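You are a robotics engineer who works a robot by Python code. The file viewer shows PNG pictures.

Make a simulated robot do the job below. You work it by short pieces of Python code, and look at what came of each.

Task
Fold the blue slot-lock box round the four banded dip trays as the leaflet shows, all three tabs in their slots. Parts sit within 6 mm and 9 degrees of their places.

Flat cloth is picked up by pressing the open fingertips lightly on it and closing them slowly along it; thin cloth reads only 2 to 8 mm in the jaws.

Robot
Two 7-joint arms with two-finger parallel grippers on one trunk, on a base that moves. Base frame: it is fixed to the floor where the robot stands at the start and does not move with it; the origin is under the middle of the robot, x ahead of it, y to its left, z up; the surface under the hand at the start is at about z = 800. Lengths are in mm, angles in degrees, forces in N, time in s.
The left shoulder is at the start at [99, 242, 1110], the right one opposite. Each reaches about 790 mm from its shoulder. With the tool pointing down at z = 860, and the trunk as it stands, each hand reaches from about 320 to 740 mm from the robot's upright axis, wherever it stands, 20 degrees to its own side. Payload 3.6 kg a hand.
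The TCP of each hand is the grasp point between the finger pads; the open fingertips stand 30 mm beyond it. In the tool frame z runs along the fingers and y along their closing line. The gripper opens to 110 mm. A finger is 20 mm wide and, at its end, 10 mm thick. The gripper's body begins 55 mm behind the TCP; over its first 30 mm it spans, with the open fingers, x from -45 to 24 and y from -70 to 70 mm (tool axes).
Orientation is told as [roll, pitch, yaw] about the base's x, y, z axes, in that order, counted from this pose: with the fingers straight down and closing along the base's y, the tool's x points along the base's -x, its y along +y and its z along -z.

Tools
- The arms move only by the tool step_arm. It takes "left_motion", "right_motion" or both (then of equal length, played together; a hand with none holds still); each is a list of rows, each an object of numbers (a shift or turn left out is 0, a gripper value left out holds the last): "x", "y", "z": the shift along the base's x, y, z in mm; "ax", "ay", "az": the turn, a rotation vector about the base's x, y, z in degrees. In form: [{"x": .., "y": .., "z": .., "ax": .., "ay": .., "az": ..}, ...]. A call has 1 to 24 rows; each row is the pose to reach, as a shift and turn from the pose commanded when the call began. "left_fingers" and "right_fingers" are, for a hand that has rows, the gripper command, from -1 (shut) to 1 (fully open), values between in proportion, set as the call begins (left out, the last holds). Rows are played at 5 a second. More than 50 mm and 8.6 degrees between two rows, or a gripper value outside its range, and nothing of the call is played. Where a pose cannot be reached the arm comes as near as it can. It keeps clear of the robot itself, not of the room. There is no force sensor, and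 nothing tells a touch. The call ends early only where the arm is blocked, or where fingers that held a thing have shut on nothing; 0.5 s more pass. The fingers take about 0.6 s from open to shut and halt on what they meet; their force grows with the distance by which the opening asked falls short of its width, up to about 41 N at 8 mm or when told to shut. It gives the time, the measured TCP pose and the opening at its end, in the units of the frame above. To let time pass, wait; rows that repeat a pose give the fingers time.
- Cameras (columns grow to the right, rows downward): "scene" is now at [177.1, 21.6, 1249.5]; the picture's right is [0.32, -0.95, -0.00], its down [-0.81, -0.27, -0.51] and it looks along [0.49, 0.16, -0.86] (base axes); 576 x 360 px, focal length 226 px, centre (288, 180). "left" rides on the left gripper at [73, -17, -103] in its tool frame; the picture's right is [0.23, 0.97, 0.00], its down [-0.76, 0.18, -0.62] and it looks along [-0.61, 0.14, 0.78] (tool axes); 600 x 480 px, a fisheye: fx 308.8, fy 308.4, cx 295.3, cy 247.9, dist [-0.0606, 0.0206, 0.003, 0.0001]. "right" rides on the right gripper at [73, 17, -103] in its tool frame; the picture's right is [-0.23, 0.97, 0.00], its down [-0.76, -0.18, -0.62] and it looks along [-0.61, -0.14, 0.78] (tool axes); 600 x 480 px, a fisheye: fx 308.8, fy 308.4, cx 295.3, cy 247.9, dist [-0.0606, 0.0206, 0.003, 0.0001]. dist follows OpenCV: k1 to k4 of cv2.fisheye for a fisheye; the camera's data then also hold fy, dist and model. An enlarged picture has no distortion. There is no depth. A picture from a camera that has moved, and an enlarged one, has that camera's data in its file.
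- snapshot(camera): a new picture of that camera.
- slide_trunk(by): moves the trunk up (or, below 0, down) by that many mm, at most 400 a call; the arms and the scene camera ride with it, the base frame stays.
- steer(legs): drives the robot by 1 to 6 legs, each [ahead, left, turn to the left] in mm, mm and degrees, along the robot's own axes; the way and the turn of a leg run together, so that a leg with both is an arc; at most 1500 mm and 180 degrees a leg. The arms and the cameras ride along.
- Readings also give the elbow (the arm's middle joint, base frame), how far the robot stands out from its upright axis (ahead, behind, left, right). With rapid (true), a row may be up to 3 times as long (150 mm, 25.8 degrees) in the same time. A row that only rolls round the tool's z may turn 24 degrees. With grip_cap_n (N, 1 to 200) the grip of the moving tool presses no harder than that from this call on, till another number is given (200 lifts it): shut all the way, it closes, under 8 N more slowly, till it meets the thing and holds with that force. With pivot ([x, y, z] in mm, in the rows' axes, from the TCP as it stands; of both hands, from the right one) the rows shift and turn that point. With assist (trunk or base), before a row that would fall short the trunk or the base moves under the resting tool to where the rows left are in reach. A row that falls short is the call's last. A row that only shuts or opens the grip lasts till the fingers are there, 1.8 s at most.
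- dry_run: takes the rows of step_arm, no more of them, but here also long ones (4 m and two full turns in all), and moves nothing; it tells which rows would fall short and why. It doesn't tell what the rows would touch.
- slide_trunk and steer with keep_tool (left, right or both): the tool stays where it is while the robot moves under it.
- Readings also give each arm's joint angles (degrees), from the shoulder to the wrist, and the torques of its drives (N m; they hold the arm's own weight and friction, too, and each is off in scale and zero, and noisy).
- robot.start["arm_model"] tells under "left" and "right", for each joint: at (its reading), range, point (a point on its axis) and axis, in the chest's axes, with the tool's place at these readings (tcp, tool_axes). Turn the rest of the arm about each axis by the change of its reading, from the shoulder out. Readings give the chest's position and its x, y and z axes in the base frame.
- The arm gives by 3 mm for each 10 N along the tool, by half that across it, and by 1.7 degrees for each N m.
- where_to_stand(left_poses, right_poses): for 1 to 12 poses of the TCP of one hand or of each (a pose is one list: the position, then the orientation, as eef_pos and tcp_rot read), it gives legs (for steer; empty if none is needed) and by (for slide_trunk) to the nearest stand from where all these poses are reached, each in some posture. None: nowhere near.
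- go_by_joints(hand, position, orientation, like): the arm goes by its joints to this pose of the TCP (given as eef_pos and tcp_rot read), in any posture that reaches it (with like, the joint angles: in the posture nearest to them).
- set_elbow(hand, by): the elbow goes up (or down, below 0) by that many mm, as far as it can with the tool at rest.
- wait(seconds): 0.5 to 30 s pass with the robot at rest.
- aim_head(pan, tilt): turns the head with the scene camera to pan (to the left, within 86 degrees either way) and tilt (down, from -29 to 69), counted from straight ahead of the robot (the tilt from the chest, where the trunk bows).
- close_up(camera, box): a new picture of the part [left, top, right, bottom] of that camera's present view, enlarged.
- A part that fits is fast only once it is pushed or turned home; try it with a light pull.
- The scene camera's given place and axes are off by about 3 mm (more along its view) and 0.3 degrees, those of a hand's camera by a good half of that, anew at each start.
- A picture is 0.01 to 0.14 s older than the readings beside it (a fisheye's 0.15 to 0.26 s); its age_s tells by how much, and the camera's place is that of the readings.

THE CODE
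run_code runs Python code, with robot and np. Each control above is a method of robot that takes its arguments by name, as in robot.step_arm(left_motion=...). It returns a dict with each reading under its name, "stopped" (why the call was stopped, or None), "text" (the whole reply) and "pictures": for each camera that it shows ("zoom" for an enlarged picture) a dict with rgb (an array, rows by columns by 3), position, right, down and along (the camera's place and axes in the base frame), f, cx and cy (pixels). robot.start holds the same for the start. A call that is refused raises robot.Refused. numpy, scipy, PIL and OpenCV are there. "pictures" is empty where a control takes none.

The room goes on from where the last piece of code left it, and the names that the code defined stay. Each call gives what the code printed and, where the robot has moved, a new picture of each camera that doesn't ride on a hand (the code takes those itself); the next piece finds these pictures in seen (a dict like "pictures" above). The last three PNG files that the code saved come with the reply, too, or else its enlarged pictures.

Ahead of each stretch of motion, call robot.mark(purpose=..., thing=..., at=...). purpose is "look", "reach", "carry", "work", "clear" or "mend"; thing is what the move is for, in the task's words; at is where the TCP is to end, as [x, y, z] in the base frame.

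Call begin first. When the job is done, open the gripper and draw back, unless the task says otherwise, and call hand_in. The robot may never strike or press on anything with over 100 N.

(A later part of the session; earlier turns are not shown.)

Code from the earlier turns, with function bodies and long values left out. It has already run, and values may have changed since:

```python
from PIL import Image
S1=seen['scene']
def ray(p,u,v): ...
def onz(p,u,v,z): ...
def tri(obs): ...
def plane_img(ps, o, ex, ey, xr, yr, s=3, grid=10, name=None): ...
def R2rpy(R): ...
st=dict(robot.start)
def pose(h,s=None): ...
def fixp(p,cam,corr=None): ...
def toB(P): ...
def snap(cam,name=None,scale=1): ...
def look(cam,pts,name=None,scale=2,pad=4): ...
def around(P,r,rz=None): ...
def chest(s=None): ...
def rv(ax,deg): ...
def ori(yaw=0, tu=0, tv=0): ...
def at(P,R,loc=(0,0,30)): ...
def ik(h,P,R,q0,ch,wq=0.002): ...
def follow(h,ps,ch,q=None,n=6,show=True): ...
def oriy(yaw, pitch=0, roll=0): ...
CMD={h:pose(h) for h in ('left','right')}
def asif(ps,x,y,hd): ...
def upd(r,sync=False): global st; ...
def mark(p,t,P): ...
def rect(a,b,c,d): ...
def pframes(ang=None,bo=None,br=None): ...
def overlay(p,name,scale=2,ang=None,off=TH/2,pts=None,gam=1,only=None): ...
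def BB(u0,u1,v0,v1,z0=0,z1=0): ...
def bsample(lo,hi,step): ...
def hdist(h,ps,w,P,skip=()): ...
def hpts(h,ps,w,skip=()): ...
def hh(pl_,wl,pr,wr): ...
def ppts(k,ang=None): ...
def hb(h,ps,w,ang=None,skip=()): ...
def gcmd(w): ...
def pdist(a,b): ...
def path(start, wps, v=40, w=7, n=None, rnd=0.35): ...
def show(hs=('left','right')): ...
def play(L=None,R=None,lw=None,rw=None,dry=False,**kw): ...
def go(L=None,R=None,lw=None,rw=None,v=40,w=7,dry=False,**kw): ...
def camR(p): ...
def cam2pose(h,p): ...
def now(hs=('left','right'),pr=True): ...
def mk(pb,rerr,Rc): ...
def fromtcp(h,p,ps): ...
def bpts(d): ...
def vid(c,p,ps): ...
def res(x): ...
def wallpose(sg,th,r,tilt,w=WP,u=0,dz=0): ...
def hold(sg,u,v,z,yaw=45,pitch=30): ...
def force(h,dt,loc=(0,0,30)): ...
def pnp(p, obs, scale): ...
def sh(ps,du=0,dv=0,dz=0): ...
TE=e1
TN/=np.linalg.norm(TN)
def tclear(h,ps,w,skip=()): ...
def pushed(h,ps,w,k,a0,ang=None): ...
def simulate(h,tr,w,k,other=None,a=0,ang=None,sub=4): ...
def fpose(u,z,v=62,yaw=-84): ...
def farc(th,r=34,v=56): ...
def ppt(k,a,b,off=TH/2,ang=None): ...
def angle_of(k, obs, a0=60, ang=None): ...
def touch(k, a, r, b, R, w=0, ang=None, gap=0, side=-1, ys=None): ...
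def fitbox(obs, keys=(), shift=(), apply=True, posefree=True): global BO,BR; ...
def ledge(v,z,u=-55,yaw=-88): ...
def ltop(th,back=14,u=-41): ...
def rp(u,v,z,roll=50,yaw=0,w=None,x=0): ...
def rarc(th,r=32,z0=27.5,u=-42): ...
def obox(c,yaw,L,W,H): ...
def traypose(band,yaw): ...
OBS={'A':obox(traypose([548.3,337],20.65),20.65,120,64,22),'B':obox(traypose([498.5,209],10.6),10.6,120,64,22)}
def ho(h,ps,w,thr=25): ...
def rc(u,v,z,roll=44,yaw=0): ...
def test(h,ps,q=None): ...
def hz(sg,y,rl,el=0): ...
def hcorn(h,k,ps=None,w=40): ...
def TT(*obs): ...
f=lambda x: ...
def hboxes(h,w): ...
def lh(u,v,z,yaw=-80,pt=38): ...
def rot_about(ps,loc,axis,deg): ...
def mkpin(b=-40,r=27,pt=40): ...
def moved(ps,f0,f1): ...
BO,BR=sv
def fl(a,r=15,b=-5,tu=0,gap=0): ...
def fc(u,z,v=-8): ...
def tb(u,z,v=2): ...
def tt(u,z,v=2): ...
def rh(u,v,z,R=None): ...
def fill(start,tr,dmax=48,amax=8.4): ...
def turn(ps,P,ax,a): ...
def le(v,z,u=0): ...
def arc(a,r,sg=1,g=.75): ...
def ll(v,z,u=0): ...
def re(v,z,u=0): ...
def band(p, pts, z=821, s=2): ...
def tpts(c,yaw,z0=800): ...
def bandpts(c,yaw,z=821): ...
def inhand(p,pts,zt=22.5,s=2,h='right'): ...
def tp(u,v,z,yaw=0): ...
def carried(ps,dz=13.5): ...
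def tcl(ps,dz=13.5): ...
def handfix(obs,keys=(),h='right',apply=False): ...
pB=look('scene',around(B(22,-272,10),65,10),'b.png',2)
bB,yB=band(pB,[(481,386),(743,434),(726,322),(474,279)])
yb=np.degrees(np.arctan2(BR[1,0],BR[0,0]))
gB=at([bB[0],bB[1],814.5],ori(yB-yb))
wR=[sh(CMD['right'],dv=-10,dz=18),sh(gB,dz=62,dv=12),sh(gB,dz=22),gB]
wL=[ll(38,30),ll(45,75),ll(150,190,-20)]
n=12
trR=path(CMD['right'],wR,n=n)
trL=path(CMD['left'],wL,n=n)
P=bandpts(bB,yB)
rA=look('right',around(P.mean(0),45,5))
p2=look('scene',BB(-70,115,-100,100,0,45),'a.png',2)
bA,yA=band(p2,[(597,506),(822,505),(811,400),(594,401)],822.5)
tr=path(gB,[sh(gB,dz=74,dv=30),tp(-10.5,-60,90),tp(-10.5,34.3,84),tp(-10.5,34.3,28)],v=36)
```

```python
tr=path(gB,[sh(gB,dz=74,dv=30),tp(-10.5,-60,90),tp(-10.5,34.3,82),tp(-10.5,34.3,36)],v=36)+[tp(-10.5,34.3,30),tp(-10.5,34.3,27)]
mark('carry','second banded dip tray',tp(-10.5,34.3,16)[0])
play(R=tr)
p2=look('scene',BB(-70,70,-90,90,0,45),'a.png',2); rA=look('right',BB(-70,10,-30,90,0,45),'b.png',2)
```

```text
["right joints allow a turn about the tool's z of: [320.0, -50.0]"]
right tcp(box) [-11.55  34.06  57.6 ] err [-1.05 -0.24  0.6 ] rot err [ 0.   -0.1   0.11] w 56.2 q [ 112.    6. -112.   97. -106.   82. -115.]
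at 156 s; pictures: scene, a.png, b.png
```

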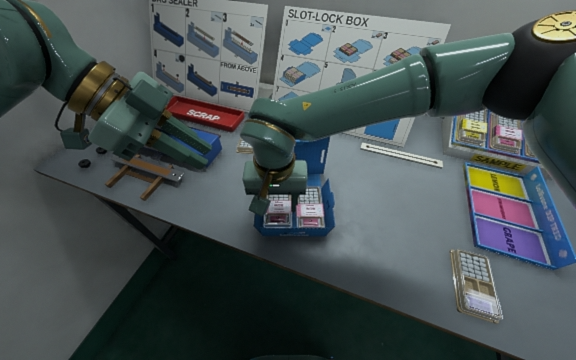

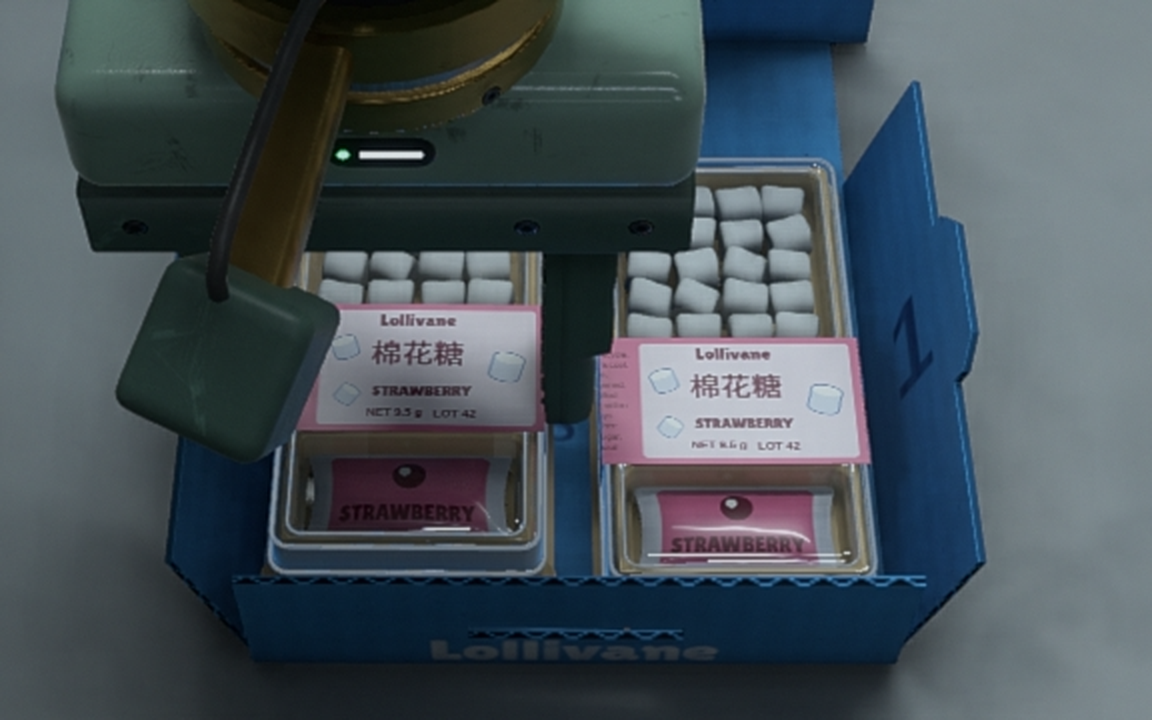

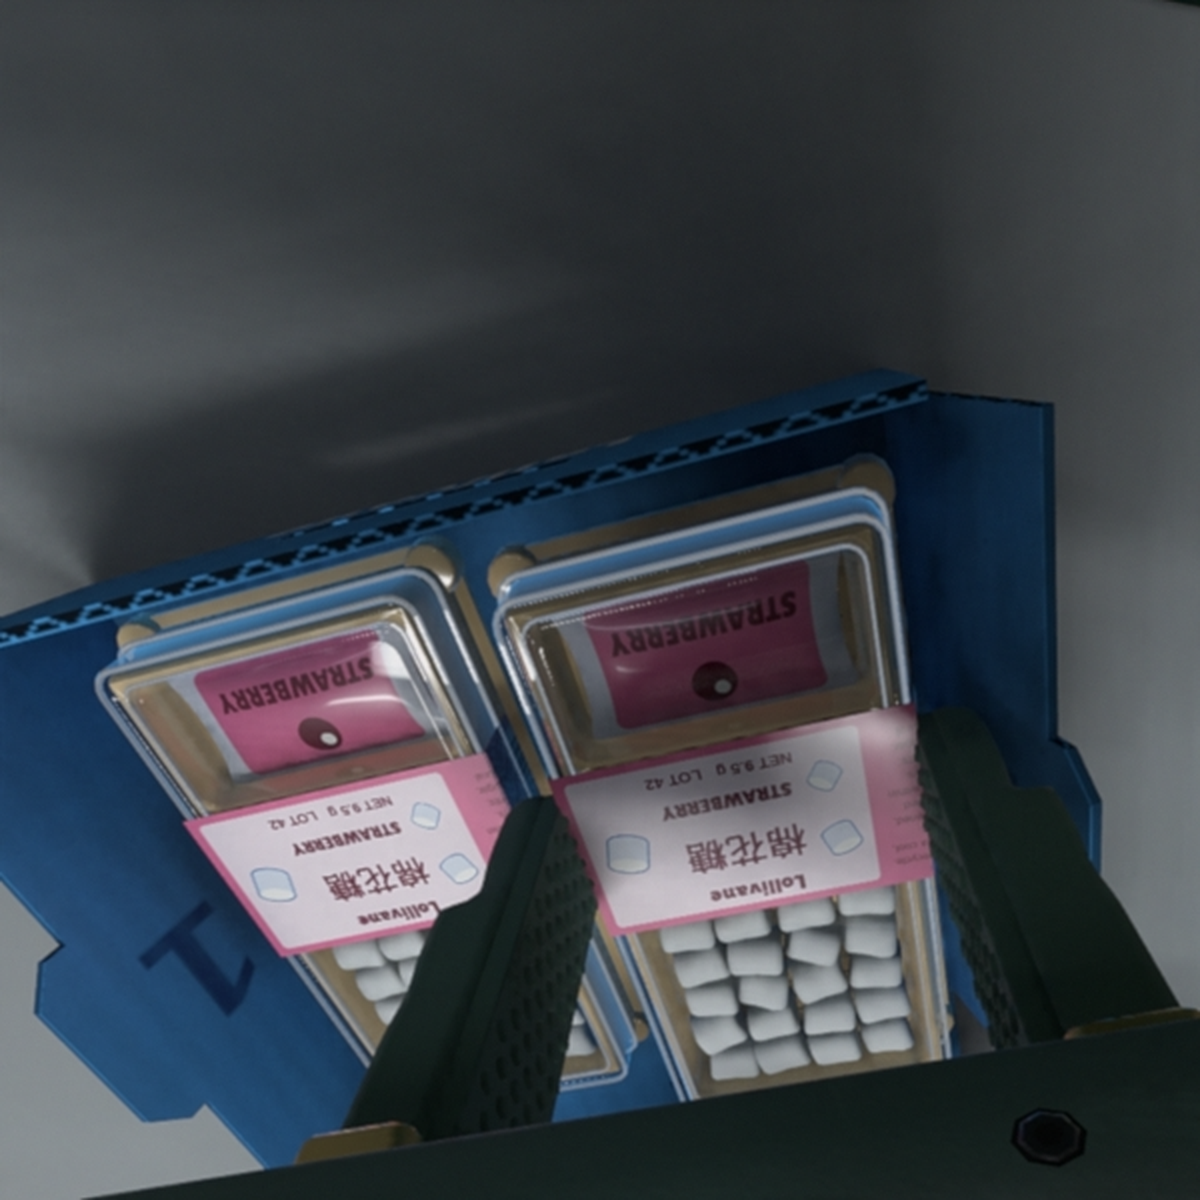

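```python
dB=tp(-10.8,34.4,16)
play(R=[tp(-10.6,34.4,22),tp(-10.8,34.4,18),dB])
mark('clear','second banded dip tray',sh(dB,dz=55)[0])
play(R=[dB,sh(dB,dz=3),sh(dB,dz=12),sh(dB,dv=-1,dz=32),sh(dB,dv=-5,dz=55)],rw=59.5)
p2=look('scene',BB(-70,70,-90,90,0,45),'a.png',2); snap('right','c.png',2);
print(st['chest'] if 'chest' in st else [k for k in st]); print(p2['position'])
```

```text
["right joints allow a turn about the tool's z of: [310.0, -60.0]"]
right tcp(box) [-10.35  34.28  46.6 ] err [ 0.45 -0.12  0.6 ] rot err [ 0.   -0.1   0.11] w 56.2 q [ 111.    6. -112.   97. -107.   81. -114.]
["right joints allow a turn about the tool's z of: [320.0, -50.0]"]
right tcp(box) [-13.88  28.31 100.4 ] err [-3.08 -1.09 -0.6 ] rot err [ 0.   -0.1   0.11] w 59.3 q [ 117.    8. -109.   99. -103.   85. -117.]
['stopped', 'text', 'time_s', 'left_eef_pos', 'left_tcp_rot', 'left_gripper_width', 'left_joint angles', 'left_joint torques', 'left_elbow', 'right_eef_pos', 'right_tcp_rot', 'right_gripper_width', 'right_joint angles', 'right_joint torques', 'right_elbow', 'trunk travel left (down, up)', 'robot x, y, heading', 'stands out', 'chest position', 'chest axes', 'head pan, tilt', 'pictures', 'arm_model', "left joints allow a turn about the tool's z of", "right joints allow a turn about the tool's z of"]
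[ 126.62  345.64 1258.21]
at 159 s; pictures: scene, a.png, c.png
```

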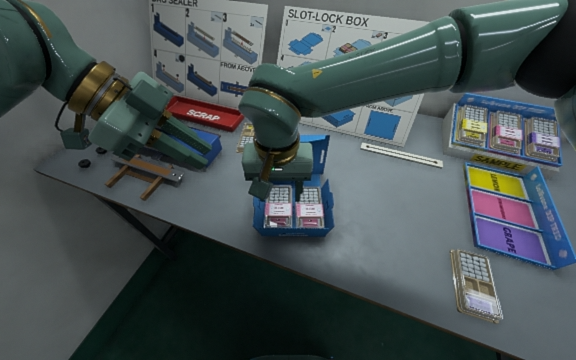

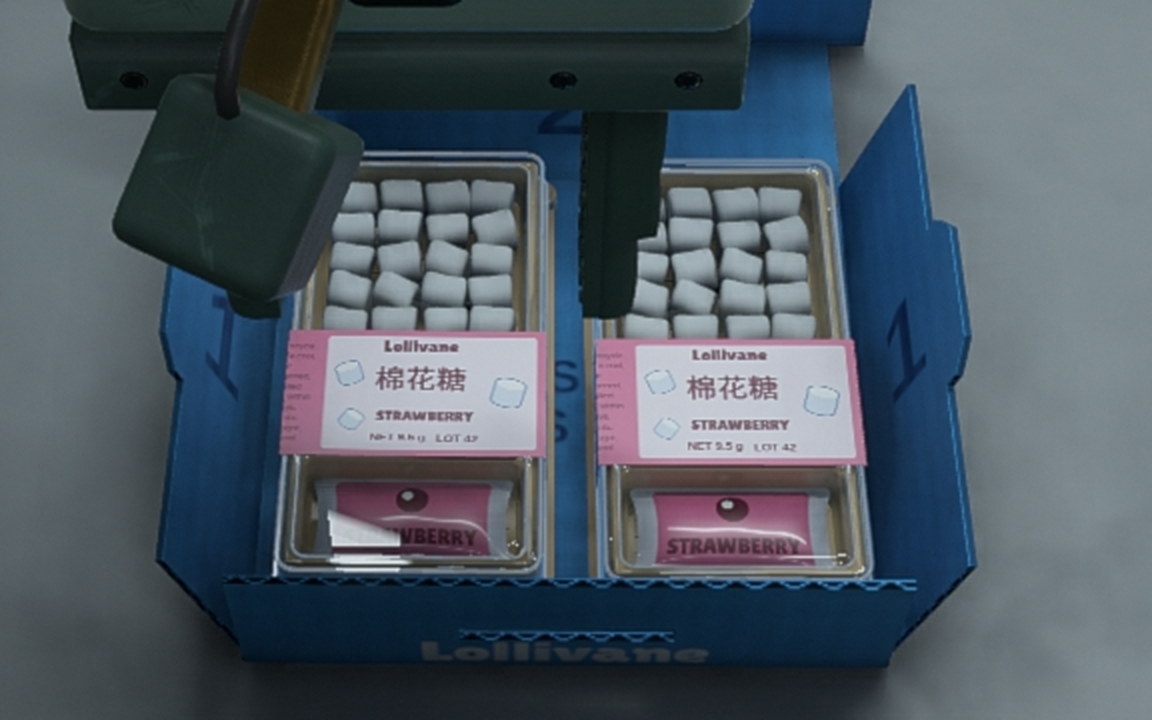

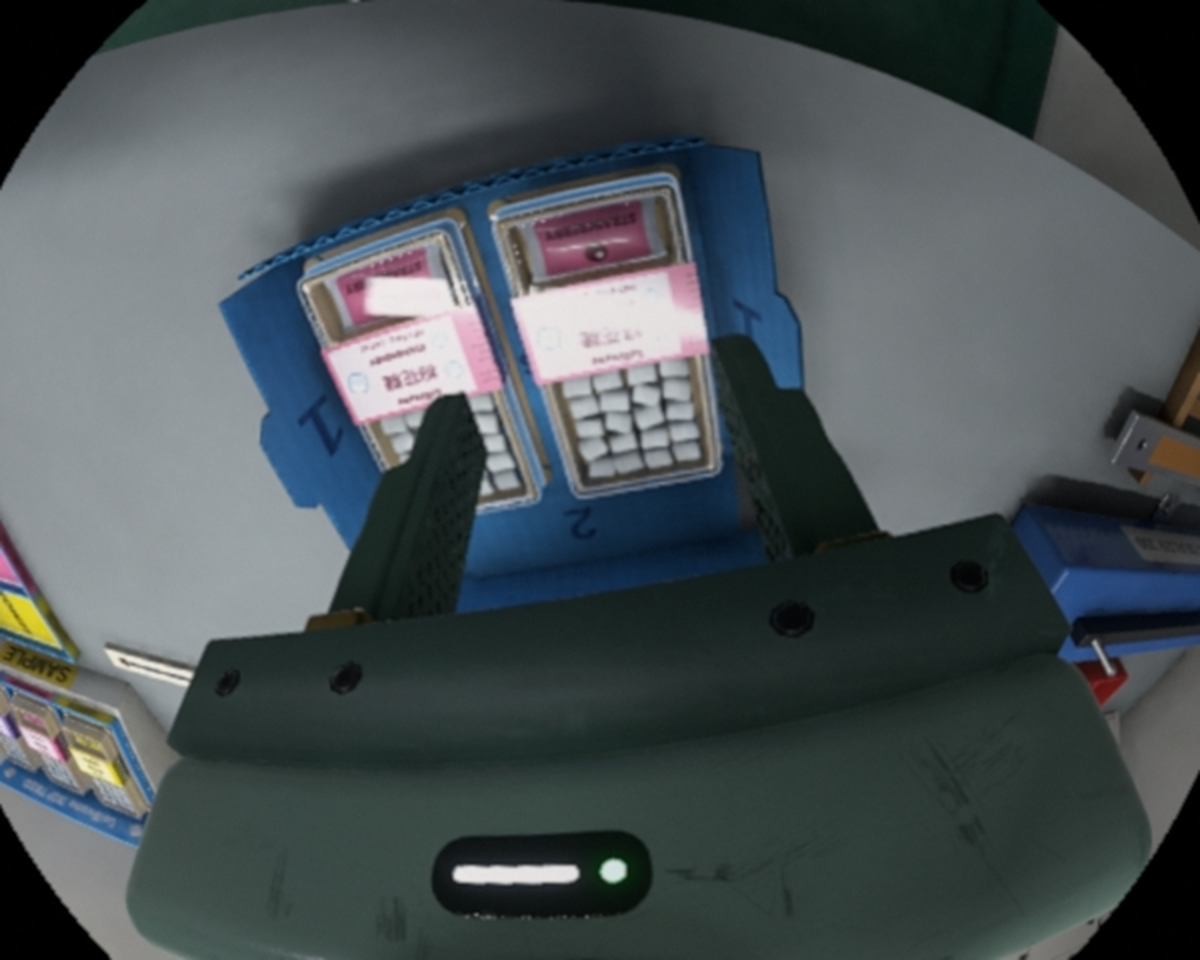

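```python
p0=fixp(robot.start['pictures']['scene'],'scene')
overlay(p0,'a.png',2.5,only=[],pts=np.array([[380,-195,821],[840,-280,821],[690,-270,821]]));
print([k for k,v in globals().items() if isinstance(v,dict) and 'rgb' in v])
print(st['stands out'],st['robot x, y, heading'],st['trunk travel left (down, up)'])
```

```text
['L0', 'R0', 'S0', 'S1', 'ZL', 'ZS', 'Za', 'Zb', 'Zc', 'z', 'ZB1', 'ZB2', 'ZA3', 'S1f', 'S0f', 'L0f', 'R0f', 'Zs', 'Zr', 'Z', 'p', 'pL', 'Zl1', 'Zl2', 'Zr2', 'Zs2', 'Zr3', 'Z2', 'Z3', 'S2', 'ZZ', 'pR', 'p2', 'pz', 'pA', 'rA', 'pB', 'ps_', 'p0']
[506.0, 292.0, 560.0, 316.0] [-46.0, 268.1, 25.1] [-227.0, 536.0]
at 159 s; pictures: a.png
```

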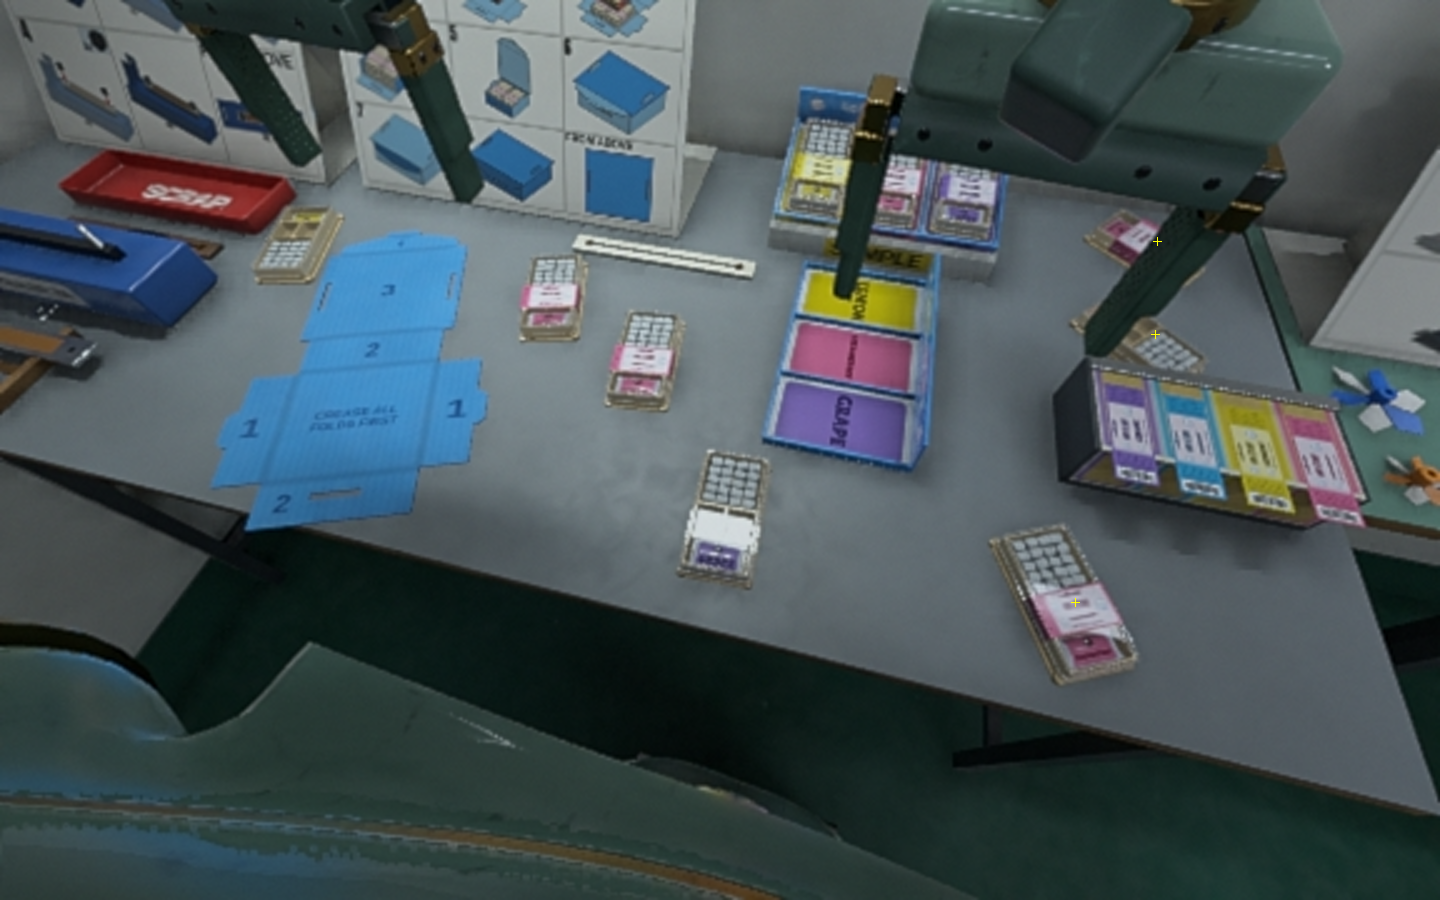

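```python
fitbox([(p2,2,'F',(44.6,-69.15,0),(222,580)),(p2,2,'F',(44.6,69.15,0),(916,585)),(p2,2,'F',(0,-69.15,-.75),(242,661)),(p2,2,'F',(0,69.15,-.75),(887,666)),(p2,2,'D',(0,-79.1,.75),(864,45)),(p2,2,'R',(44.2,-61.8,0),(974,567)),(p2,2,'R',(44.2,61.8,0),(910,86)),(p2,2,'L',(44.2,61.8,0),(158,561))],keys=('R','L','F'))
bA,yA=band(p2,[(597,465),(866,465),(854,339),(595,339)],822.5)
bB,yB=band(p2,[(277,455),(546,456),(546,331),(290,331)],822.5)
OBS['A']=tpts(traypose(bA,yA),yA,801.5); OBS['B']=tpts(traypose(bB,yB),yB,801.5)
bC,yC=band(p0,[(1051,637),(1120,622),(1100,582),(1035,595)],821,2.5)
yb=np.degrees(np.arctan2(BR[1,0],BR[0,0]))
print('dispenser',[onz(p0,u/2.5,v/2.5,800).round() for u,v in ((1060,480),(1310,527))],'strip',onz(p0,665/2.5,255/2.5,802).round(),onz(snap('scene'),401,155,802).round())
gC=at([bC[0],bC[1],813.5],ori(yC-yb))
tr=path(CMD['right'],[sh(CMD['right'],dv=-40,dz=12),sh(gC,dz=80,dv=30),sh(gC,dz=35)],v=46)
print(len(tr)); play(R=tr,dry=True); test('right',tr[3::4]+[gC])
```

```text
shift [-0.55  1.74  0.  ] yaw 24.49 {'R': 74.0, 'L': 72.3, 'F': 85.4} cam [] res mm [0.18 0.05 0.45 0.14 0.45 0.32 0.4  0.05]
band [379.67 413.26 822.5 ] box [-11.6  -36.16  22.5 ] yaw 24.9 24.43 size 58.6 32.2
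band [352.4  477.33 822.5 ] box [-9.86 33.46 22.5 ] yaw 24.78 23.98 size 58.5 32.0
band [ 375.15 -195.94  821.  ] box [-268.27 -588.66   21.  ] yaw 29.3 24.87 size 55.0 31.2
dispenser [array([ 501., -192.,  800.]), array([ 520., -395.,  800.])] strip [668. 253. 802.] [665. 250. 802.]
18
18 rows; right hand would fall short: row 8, 9, 10, 11, 12, 13, 14, 15, 16, 17, 18 (row 8: joint 4 at its end (1 is at the shoulder); short by 27.0 mm and 0.0 degrees; another posture of the arm reaches the last pose; with assist the robot looks for a place from which the rows are in reach)
right [ 123.   34. -113.  126. -107.   85. -118.] 0.0 0.0 [ -95. -382.  392.]
right [ 141.   68. -132.  142. -111.   91. -141.] 14.3 14.3 [-236. -514.  376.]
right [  26.  134.  -43.  142.  -90.   52. -170.] 16.7 22.8 [-379. -473.  509.]
right [  12.  145.  -73.  134.  -95.   10. -170.] 51.5 51.5 [-343. -435.  547.]
right [  -1.  135.  -71.  124.  -90.    0. -170.] 36.3 46.3 [-299. -473.  501.]
at 159 s; pictures: scene
```

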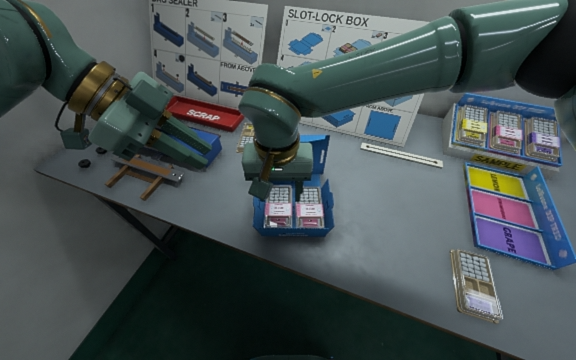

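```python
mark('look','third and fourth banded dip trays',CMD['right'][0])
r=upd(robot.aim_head(pan=-45,tilt=45))
pD=look('scene',around(np.array([840,-270,810]),70,10),'a.png',2); pC=look('scene',around(np.array([385,-190,810]),70,10),'b.png',2); ps_=snap('scene','c.png',2.5)
```

```text
at 160 s; pictures: scene, a.png, b.png, c.png
```

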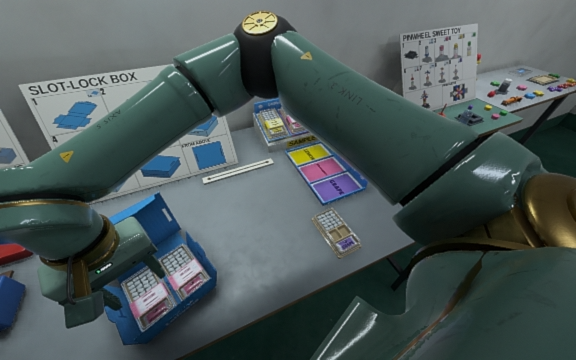

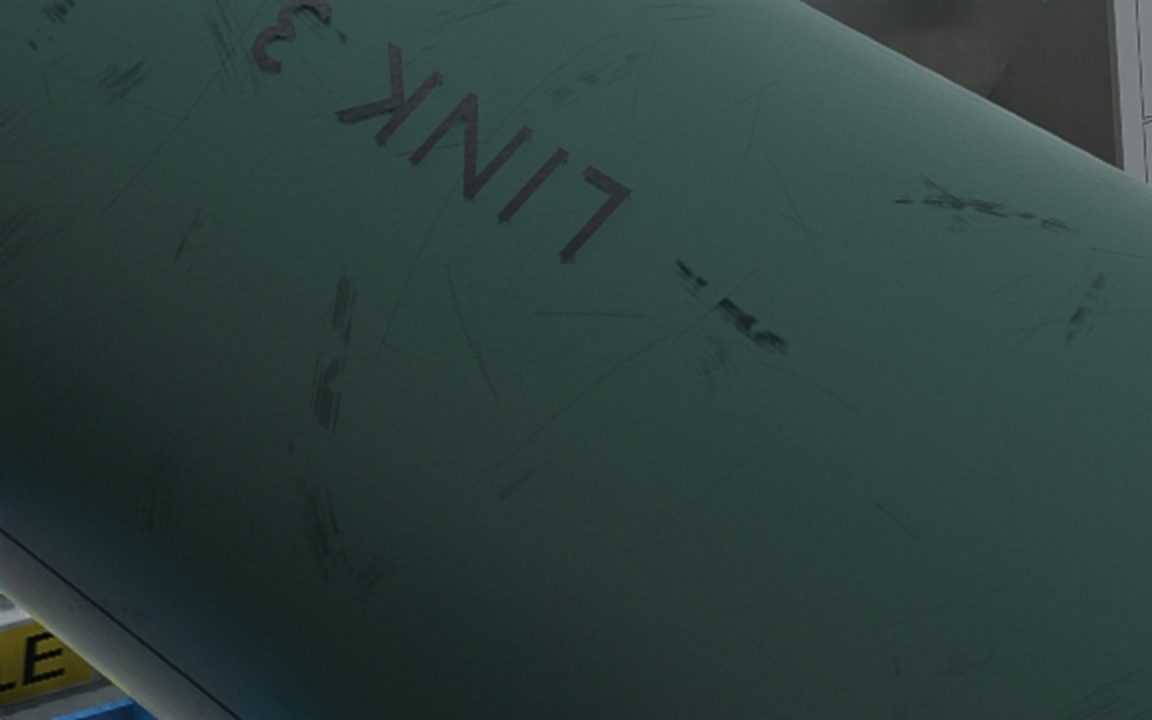

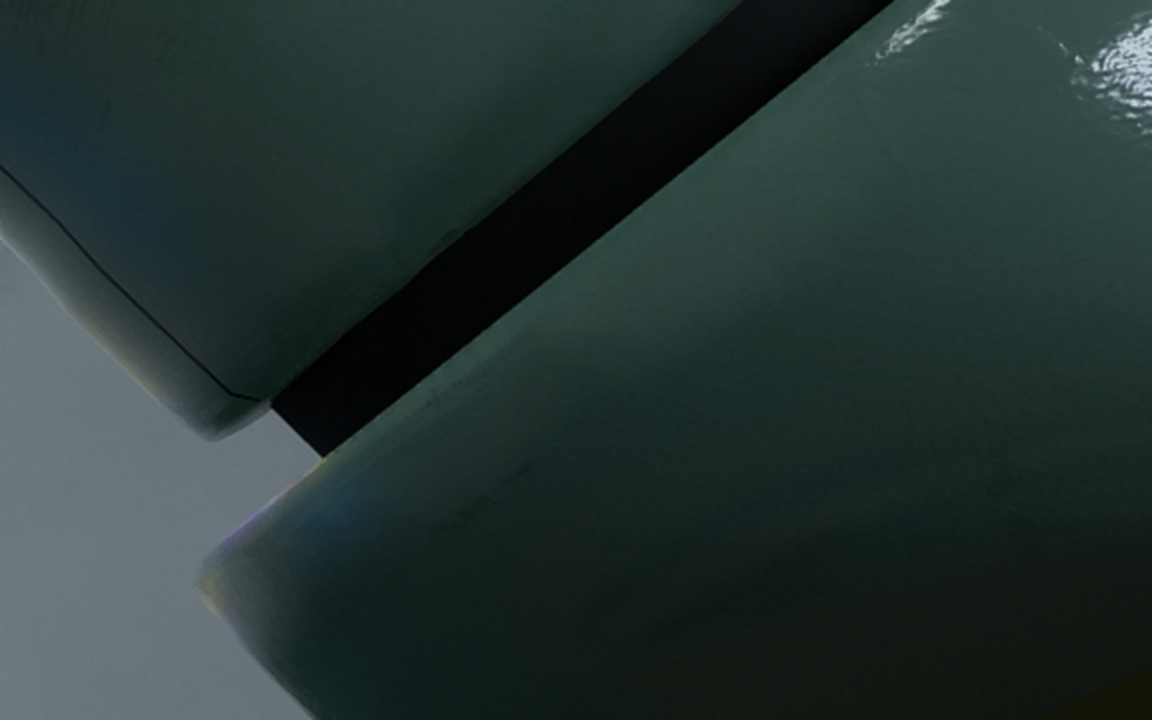

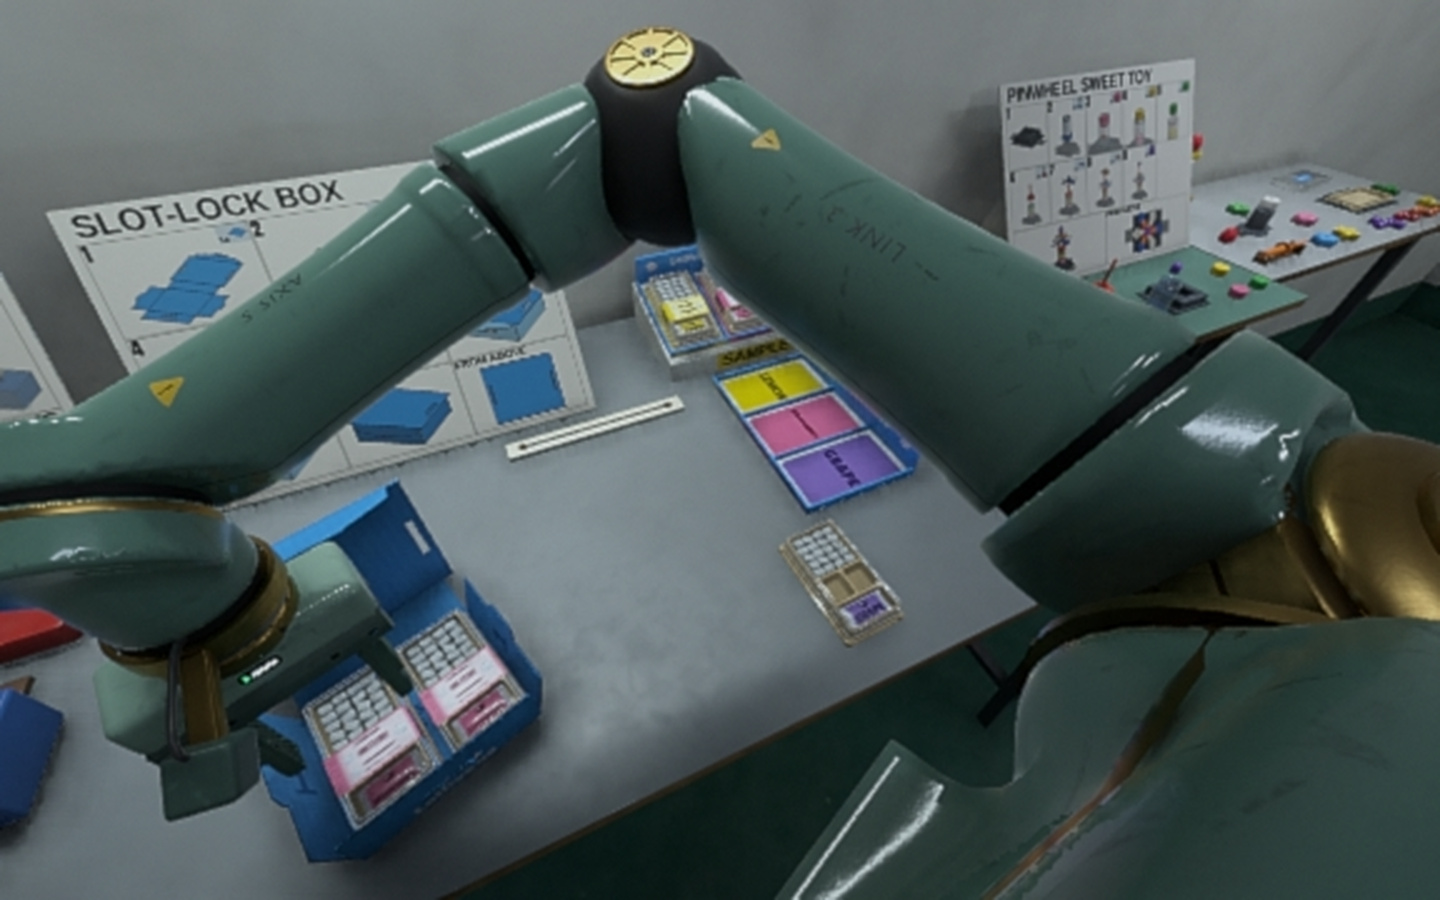

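```python
r0=fixp(robot.start['pictures']['right'],'right'); l0=fixp(robot.start['pictures']['left'],'left')
ims=[plane_img([q],[0,0,821],np.array([1.,0,0]),np.array([0,1.,0]),(620,940),(-420,-140),s=2,grid=40) for q in (p0,r0)]
Image.fromarray(np.hstack(ims)).save('a.png')
overlay(r0,'b.png',2,only=[]);
print(r0['position'],[ (k,globals()[k]['position'].round()) for k in ('S1','S2','S1f')])
overlay(S1,'c.png',2.5,only=[]);
```

```text
[ 337.59  -14.24 1175.7 ] [('S1', array([ 192.,   32., 1275.])), ('S2', array([ 126.,  345., 1260.])), ('S1f', array([ 195.,   32., 1275.]))]
at 160 s; pictures: a.png, b.png, c.png
```

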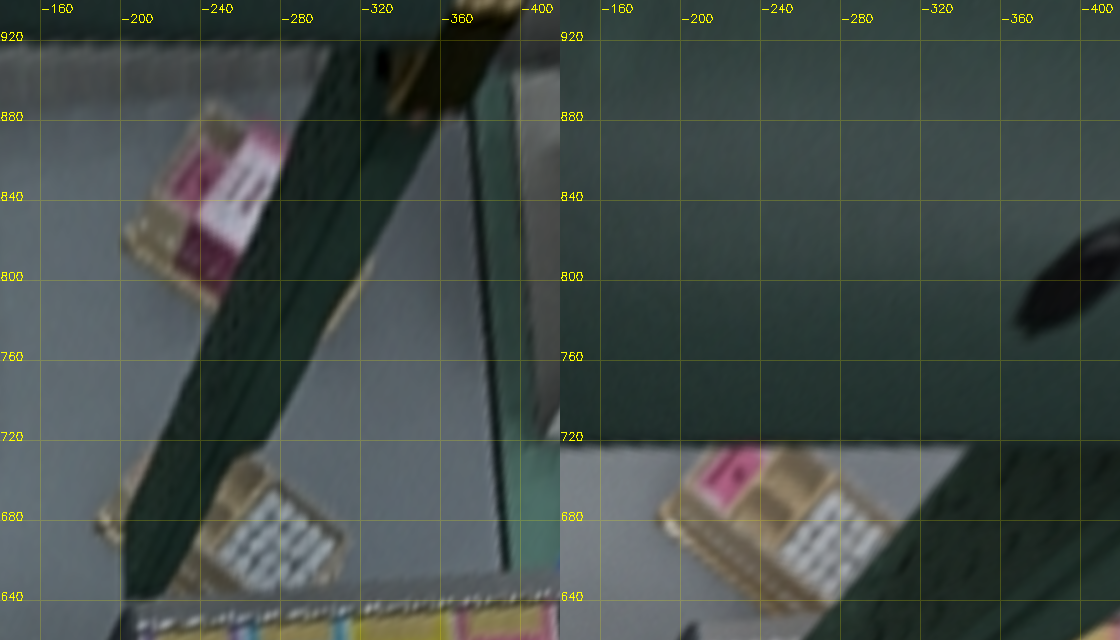

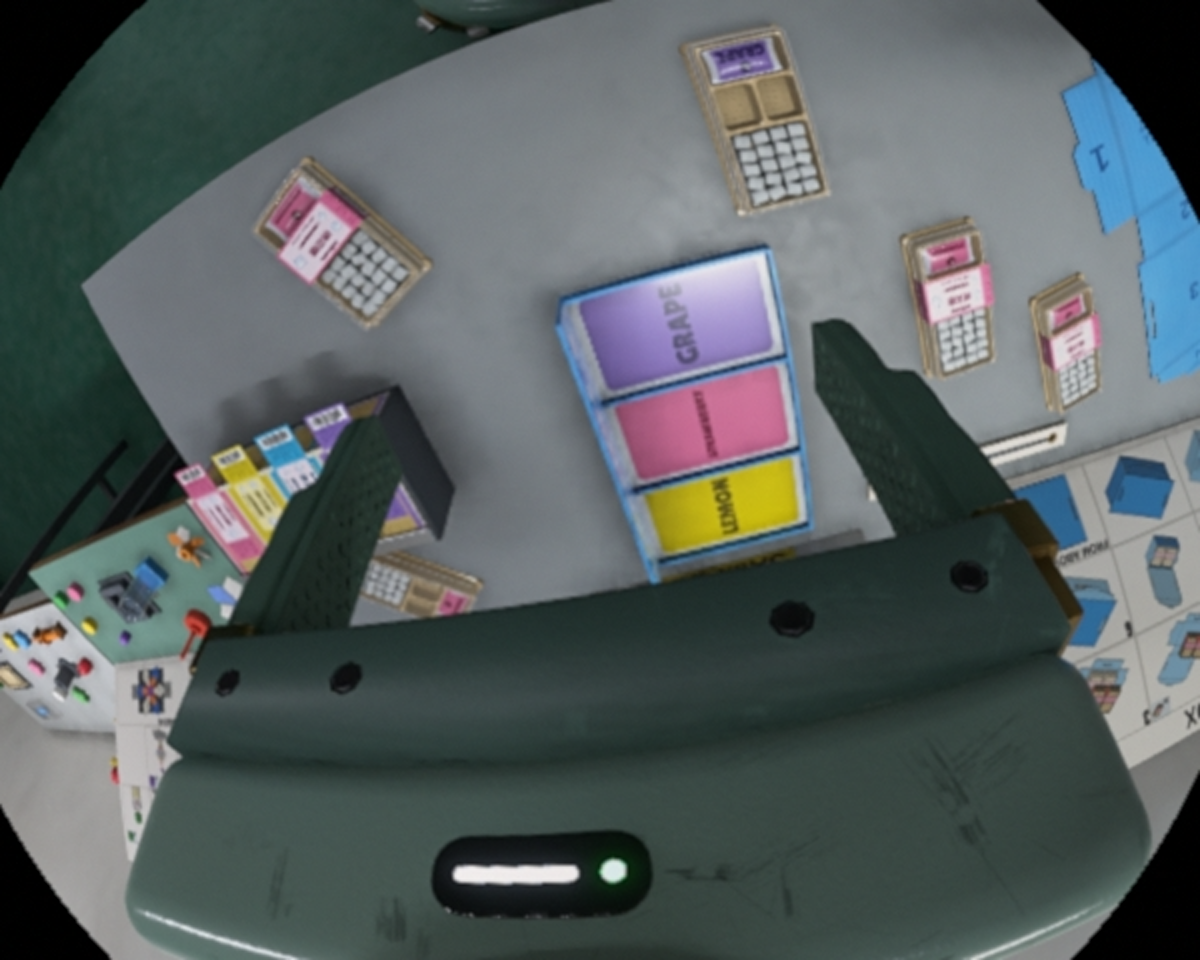

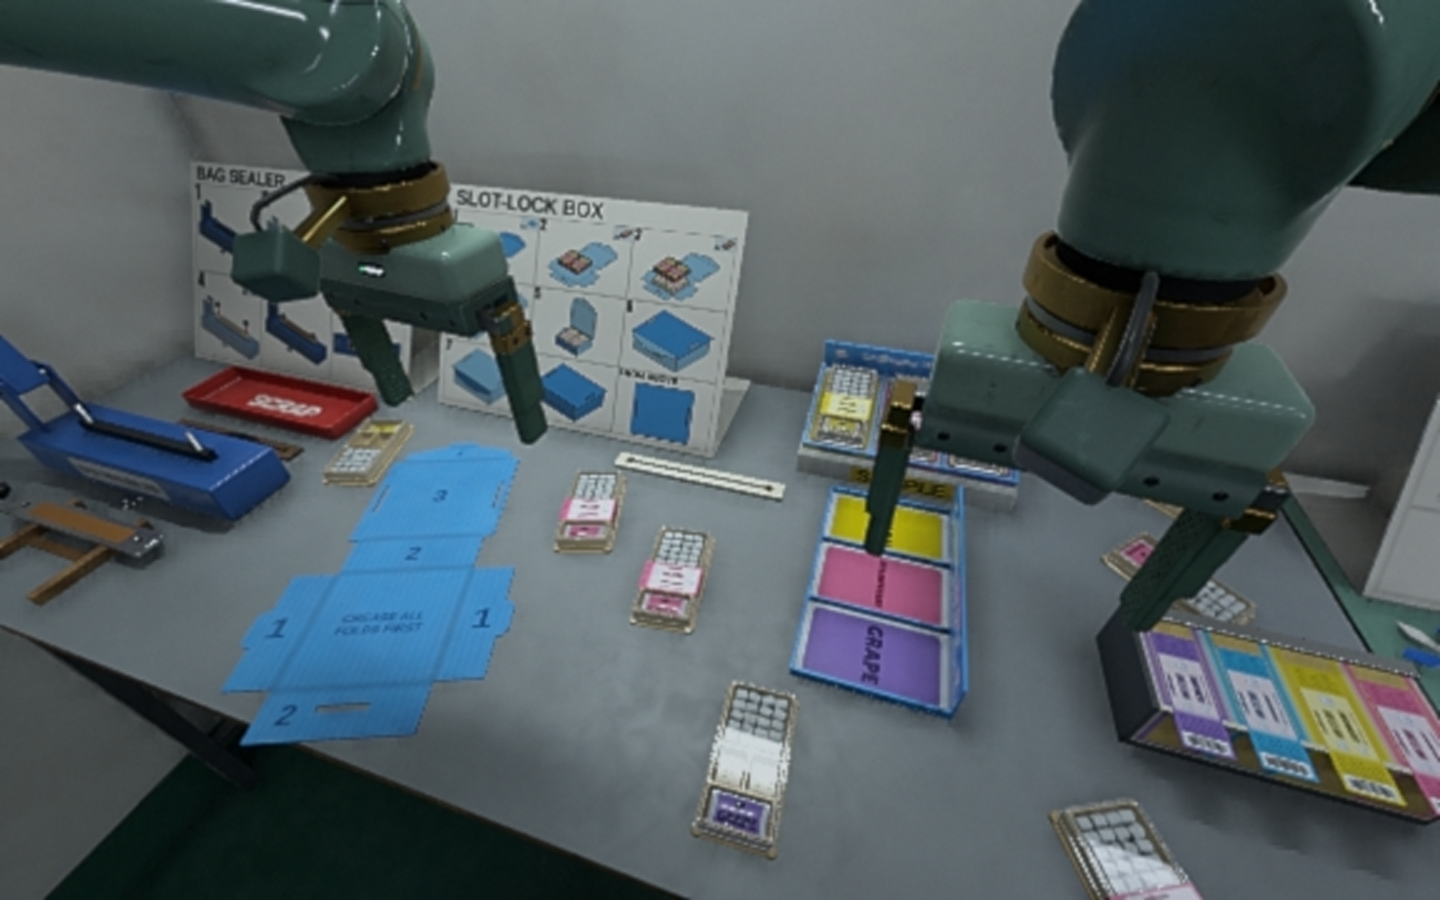

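```python
print('dispenser top',tri([(r0,440/2,537/2),(p0,1087/2.5,360/2.5)]))
print('foot',tri([(p0,955/2.5,762/2.5),(ps_,980/2.5,722/2.5)]),onz(p0,955/2.5,762/2.5,30),'leg',onz(p0,995/2.5,752/2.5,40),'left foot',onz(p0,280/2.5,578/2.5,30))
print('table corner',onz(r0,83/2,287/2,800),'green',onz(r0,30/2,573/2,800),onz(ps_,1305/2.5,296/2.5,800),tri([(r0,30/2,573/2),(ps_,1305/2.5,296/2.5)]))
print(robot.start['stands out'],st['chest position'],st['chest axes'])
bD=np.array([846,-270,821.]); yD=-120
def vert(x,y,z,yaw,pitch=0): return at([x,y,800+z],oriy(yaw-yb,pitch))
def p6(ps): return [*map(float,ps[0]),*map(float,R2rpy(ps[1]))]
print(robot.where_to_stand(left_poses=[p6(vert(375,-196,z,29)) for z in (13,100)],right_poses=[p6(vert(846,-270,z,-120)) for z in (13,120)])['text'])
print(robot.where_to_stand(right_poses=[p6(vert(846,-270,z,-120)) for z in (13,120)])['text'])
snap('left','b.png',2);
```

```text
dispenser top (array([ 598.09, -186.72,  854.33]), [0.1, 0.1])
foot (array([ 370.42, -398.75,  -26.95]), [2.4, 2.4]) [ 359.62 -380.37   30.  ] leg [ 398.63 -446.84   40.  ] left foot [ 253.42 1084.53   30.  ]
table corner [ 318.79 -438.14  800.  ] green [ 582.7 -875.7  800. ] [ 584.08 -870.8   800.  ] (array([ 577.03, -854.08,  808.09]), [1.3, 1.3])
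[486.0, 279.0, 549.0, 370.0] [25.9, 300.3, 1112.0] [[0.8815, 0.4162, -0.223], [-0.427, 0.9042, -0.0001], [0.2016, 0.0953, 0.9748]]
legs: [[-150.0, -600.0, 0.0], [0.0, 0.0, 30.0]]
by: 0.0
legs: [[0.0, -450.0, 0.0], [0.0, 0.0, 15.0]]
by: 0.0
at 160 s; pictures: scene, b.png
```

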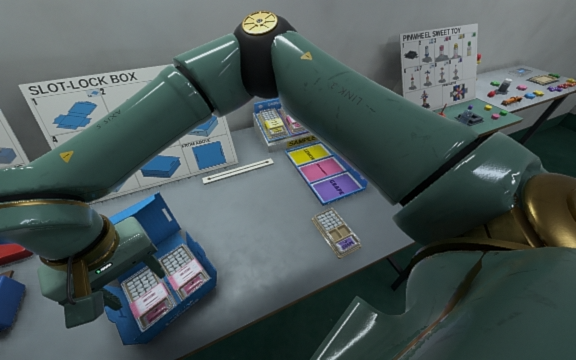

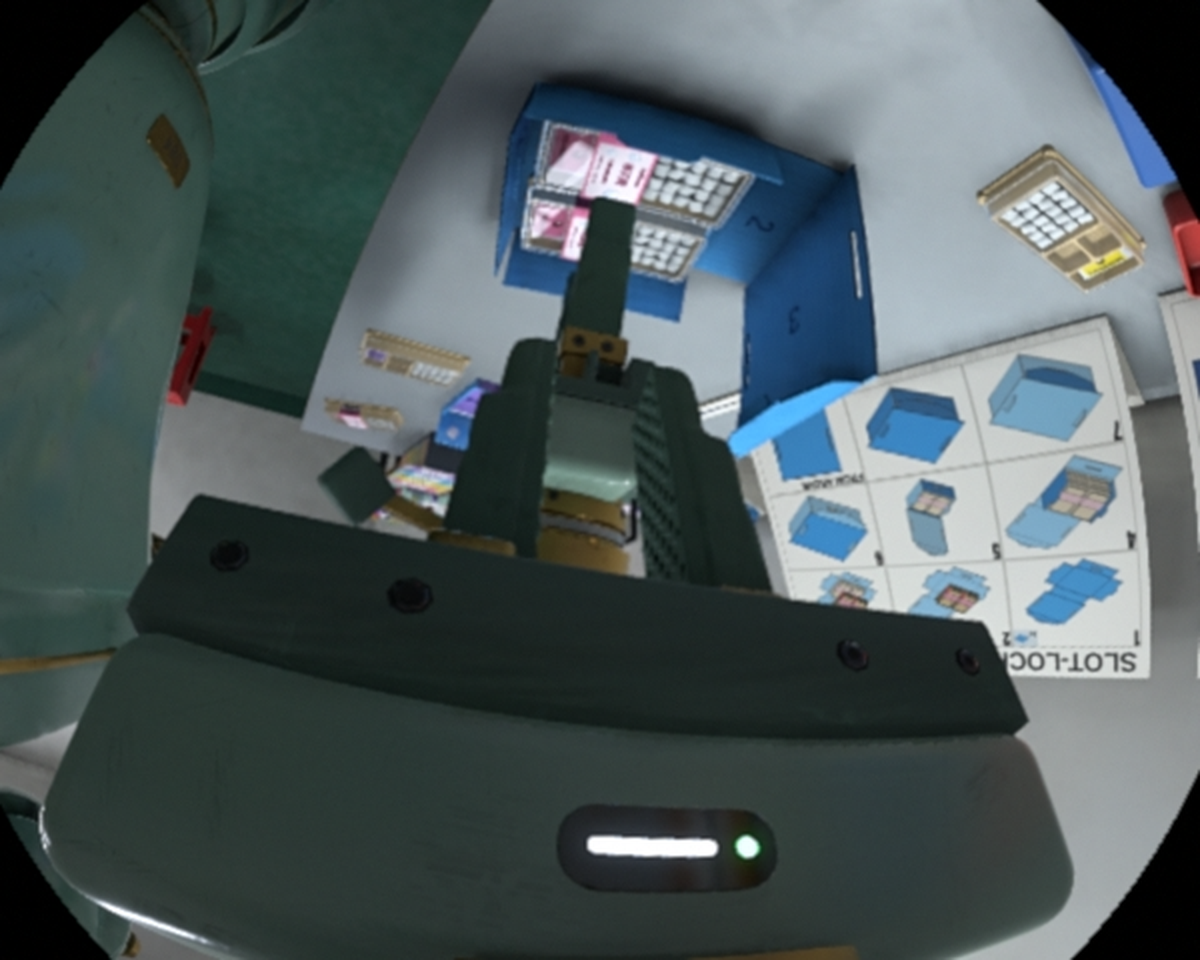

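```python
pL=snap('left'); rx,ry,rh_=st['robot x, y, heading']; Rb=rv([0,0,1],rh_); ob=np.array([rx,ry,0])
for q in ((152,500),(165,400),(195,270),(213,140),(200,75),(260,45),(318,0)):
    d=ray(pL,q[0]/2,q[1]/2)@Rb; o=(pL['position']-ob)@Rb; print([(o+d*(yy-o[1])/d[1]).round() for yy in (0,60)])
cp,cA=chest(); cpl=(cp-ob)@Rb; cAl=Rb.T@cA
def chest_at(x,y,hd): R_=rv([0,0,1],hd); return np.array([x,y,0])+R_@cpl,R_@cAl
def reach(h,ps,ch,q0):
    q=np.array(q0,float)
    for i in range(3): q,e,el=ik(h,*ps,q,ch)
    return q.round(),round(e,1),el.round()
for x,y,hd in ((0,-250,40),(20,-230,45),(0,-280,50),(0,-200,50),(30,-150,45),(50,-100,45),(40,-50,45),(20,-100,55),(60,-100,25)):
    ch=chest_at(x,y,hd)
    print((x,y,hd),'foot',round(np.hypot(x-365,y+390)),'edge',round(-(np.array([x,y,0])-TE)@TN),reach('right',vert(846,-270,13,-120),ch,[100,70,-110,60,-90,85,-30]),reach('right',vert(846,-270,90,-120),ch,[100,70,-110,60,-90,85,-30])[:2])
    print('      L',reach('left',vert(375,-196,13,29),ch,[80,10,-70,100,95,-90,-50]))
```

```text
[array([ 249.,    0., 1036.]), array([ 288.,   60., 1040.])]
[array([240.,   0., 986.]), array([ 281.,   60., 1001.])]
[array([228.,   0., 911.]), array([271.,  60., 943.])]
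[array([190.,   0., 813.]), array([242.,  60., 866.])]
[array([138.,   0., 744.]), array([202.,  60., 813.])]
[array([174.,   0., 711.]), array([229.,  60., 787.])]
[array([194.,   0., 648.]), array([245.,  60., 739.])]
(0, -250, 40) foot 391 edge 301 (array([  96.,   36., -103.,   11., -102.,   93.,  -73.]), np.float64(17.9), array([ 538., -322., 1070.])) (array([ 104.,   36., -101.,   11., -113.,  104.,  -78.]), np.float64(14.6))
      L (array([  84.,  -21.,  -90.,   83.,  109., -113.,  129.]), np.float64(11.2), array([ 213.,   62., 1019.]))
(20, -230, 45) foot 380 edge 280 (array([ 101.,   53., -113.,   32.,  -97.,   91.,  -65.]), np.float64(0.0), array([ 574., -350., 1091.])) (array([ 113.,   55., -117.,   37., -103.,  101.,  -67.]), np.float64(0.0))
      L (array([  80.,  -21.,  -90.,   90.,  104., -110.,  129.]), np.float64(37.1), array([200.,  94., 999.]))
(0, -280, 50) foot 381 edge 303 (array([  96.,   46., -110.,   11.,  -95.,   96.,  -75.]), np.float64(3.8), array([ 557., -314., 1069.])) (array([ 106.,   47., -116.,   12., -100.,  106.,  -80.]), np.float64(0.4))
      L (array([  83.,  -21.,  -90.,   85.,  104., -107.,  118.]), np.float64(37.1), array([ 154.,   62., 1012.]))
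(0, -200, 50) foot 411 edge 297 (array([  97.,   57., -112.,   19.,  -94.,   94.,  -78.]), np.float64(0.0), array([ 561., -295., 1078.])) (array([ 112.,   61., -117.,   28., -104.,  103.,  -78.]), np.float64(0.0))
      L (array([  75.,  -21.,  -90.,   92.,   94., -101.,  120.]), np.float64(83.0), array([145., 131., 979.]))
(30, -150, 45) foot 412 edge 264 (array([ 104.,   66., -113.,   43.,  -99.,   90.,  -67.]), np.float64(0.0), array([ 573., -339., 1099.])) (array([ 117.,   68., -117.,   46., -109.,  102.,  -70.]), np.float64(0.0))
      L (array([  70.,  -21.,  -90.,   96.,   93., -106.,  131.]), np.float64(84.0), array([194., 158., 957.]))
(50, -100, 45) foot 428 edge 240 (array([ 106.,   76., -112.,   53., -104.,   89.,  -66.]), np.float64(0.0), array([ 573., -339., 1102.])) (array([ 120.,   78., -113.,   55., -116.,  105.,  -71.]), np.float64(0.0))
      L (array([  57.,  -21.,  -90.,  100.,   82., -110.,  132.]), np.float64(109.1), array([185., 179., 906.]))
(40, -50, 45) foot 470 edge 246 (array([ 103.,   76., -113.,   42., -100.,   90.,  -77.]), np.float64(0.0), array([ 564., -287., 1097.])) (array([ 119.,   78., -114.,   45., -115.,  105.,  -82.]), np.float64(0.0))
      L (array([  43.,  -21.,  -90.,  100.,   67., -108.,  125.]), np.float64(142.3), array([135., 189., 864.]))
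(20, -100, 55) foot 451 edge 270 (array([ 101.,   83., -111.,   38.,  -98.,   90.,  -79.]), np.float64(0.0), array([ 564., -282., 1095.])) (array([ 117.,   86., -106.,   42., -123.,  109.,  -84.]), np.float64(0.0))
      L (array([  37.,  -21.,  -90.,  101.,   61., -109.,  113.]), np.float64(147.2), array([ 58., 132., 851.]))
(60, -100, 25) foot 421 edge 230 (array([ 100.,   35., -113.,   24.,  -96.,   93.,  -75.]), np.float64(0.0), array([ 563., -306., 1083.])) (array([ 110.,   38., -116.,   31., -100.,  102.,  -76.]), np.float64(0.0))
      L (array([  76.,  -21.,  -90.,   95.,  103., -115.,  155.]), np.float64(38.3), array([333., 140., 983.]))
at 160 s; pictures: none, as the robot has not moved
```

```python
ch=chest()
print(reach('right',vert(375,-196,13,-151),ch,[110,120,-120,110,-110,80,-10]))
q=follow('right',[vert(420,300,90,-10),vert(510,120,130,-60),vert(480,-80,130,-110),vert(375,-196,80,-151),vert(375,-196,13,-151)],ch)
for x,y,hd in ((-60,-50,-15),(-80,-180,10),(-70,-120,0),(-60,-250,20)):
    print((x,y,hd),round(np.hypot(x-365,y+390)),reach('left',vert(375,-196,13,29),chest_at(x,y,hd),[80,10,-70,100,95,-90,100]))
print(reach('left',tp(-11,34,36),ch,[80,10,-70,100,95,-90,100]))
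```

```text
(array([  93.,  129., -101.,  115., -117.,   84.,  -42.]), np.float64(0.0), array([ 104., -220., 1130.]))
right [ 123.   42. -113.  121. -108.   89.  -96.] 0.0 0.0 [-117. -420.  382.]
right [ 132.   74. -115.  116. -116.  108.  -89.] 0.0 0.0 [-250. -525.  351.]
right [ 127.  106. -101.  114. -139.  132.  -85.] 0.0 0.0 [-405. -542.  279.]
right [ 118.  132.  -96.  116. -140.  124.  -63.] 0.0 0.0 [-536. -487.  255.]
right [ 117.  133. -108.  115. -136.  106.  -54.] 0.0 0.0 [-538. -484.  251.]
(-60, -50, -15) 544 (array([ 99.,   7., -99.,  93., 115., -97., 159.]), np.float64(0.0), array([ 400.,   88., 1081.]))
(-80, -180, 10) 492 (array([  92.,   -4.,  -92.,   83.,  113., -106.,  139.]), np.float64(0.0), array([ 282.,   78., 1051.]))
(-70, -120, 0) 512 (array([  95.,   -1.,  -95.,   87.,  114., -103.,  149.]), np.float64(0.0), array([ 335.,   89., 1062.]))
(-60, -250, 20) 447 (array([  92.,   -4.,  -92.,   86.,  113., -107.,  133.]), np.float64(0.0), array([ 251.,   65., 1049.]))
(array([  95.,   17.,  -90.,  104.,  117., -108.,  120.]), np.float64(0.0), array([ 186.,  715., 1064.]))
at 160 s; pictures: none, as the robot has not moved
```

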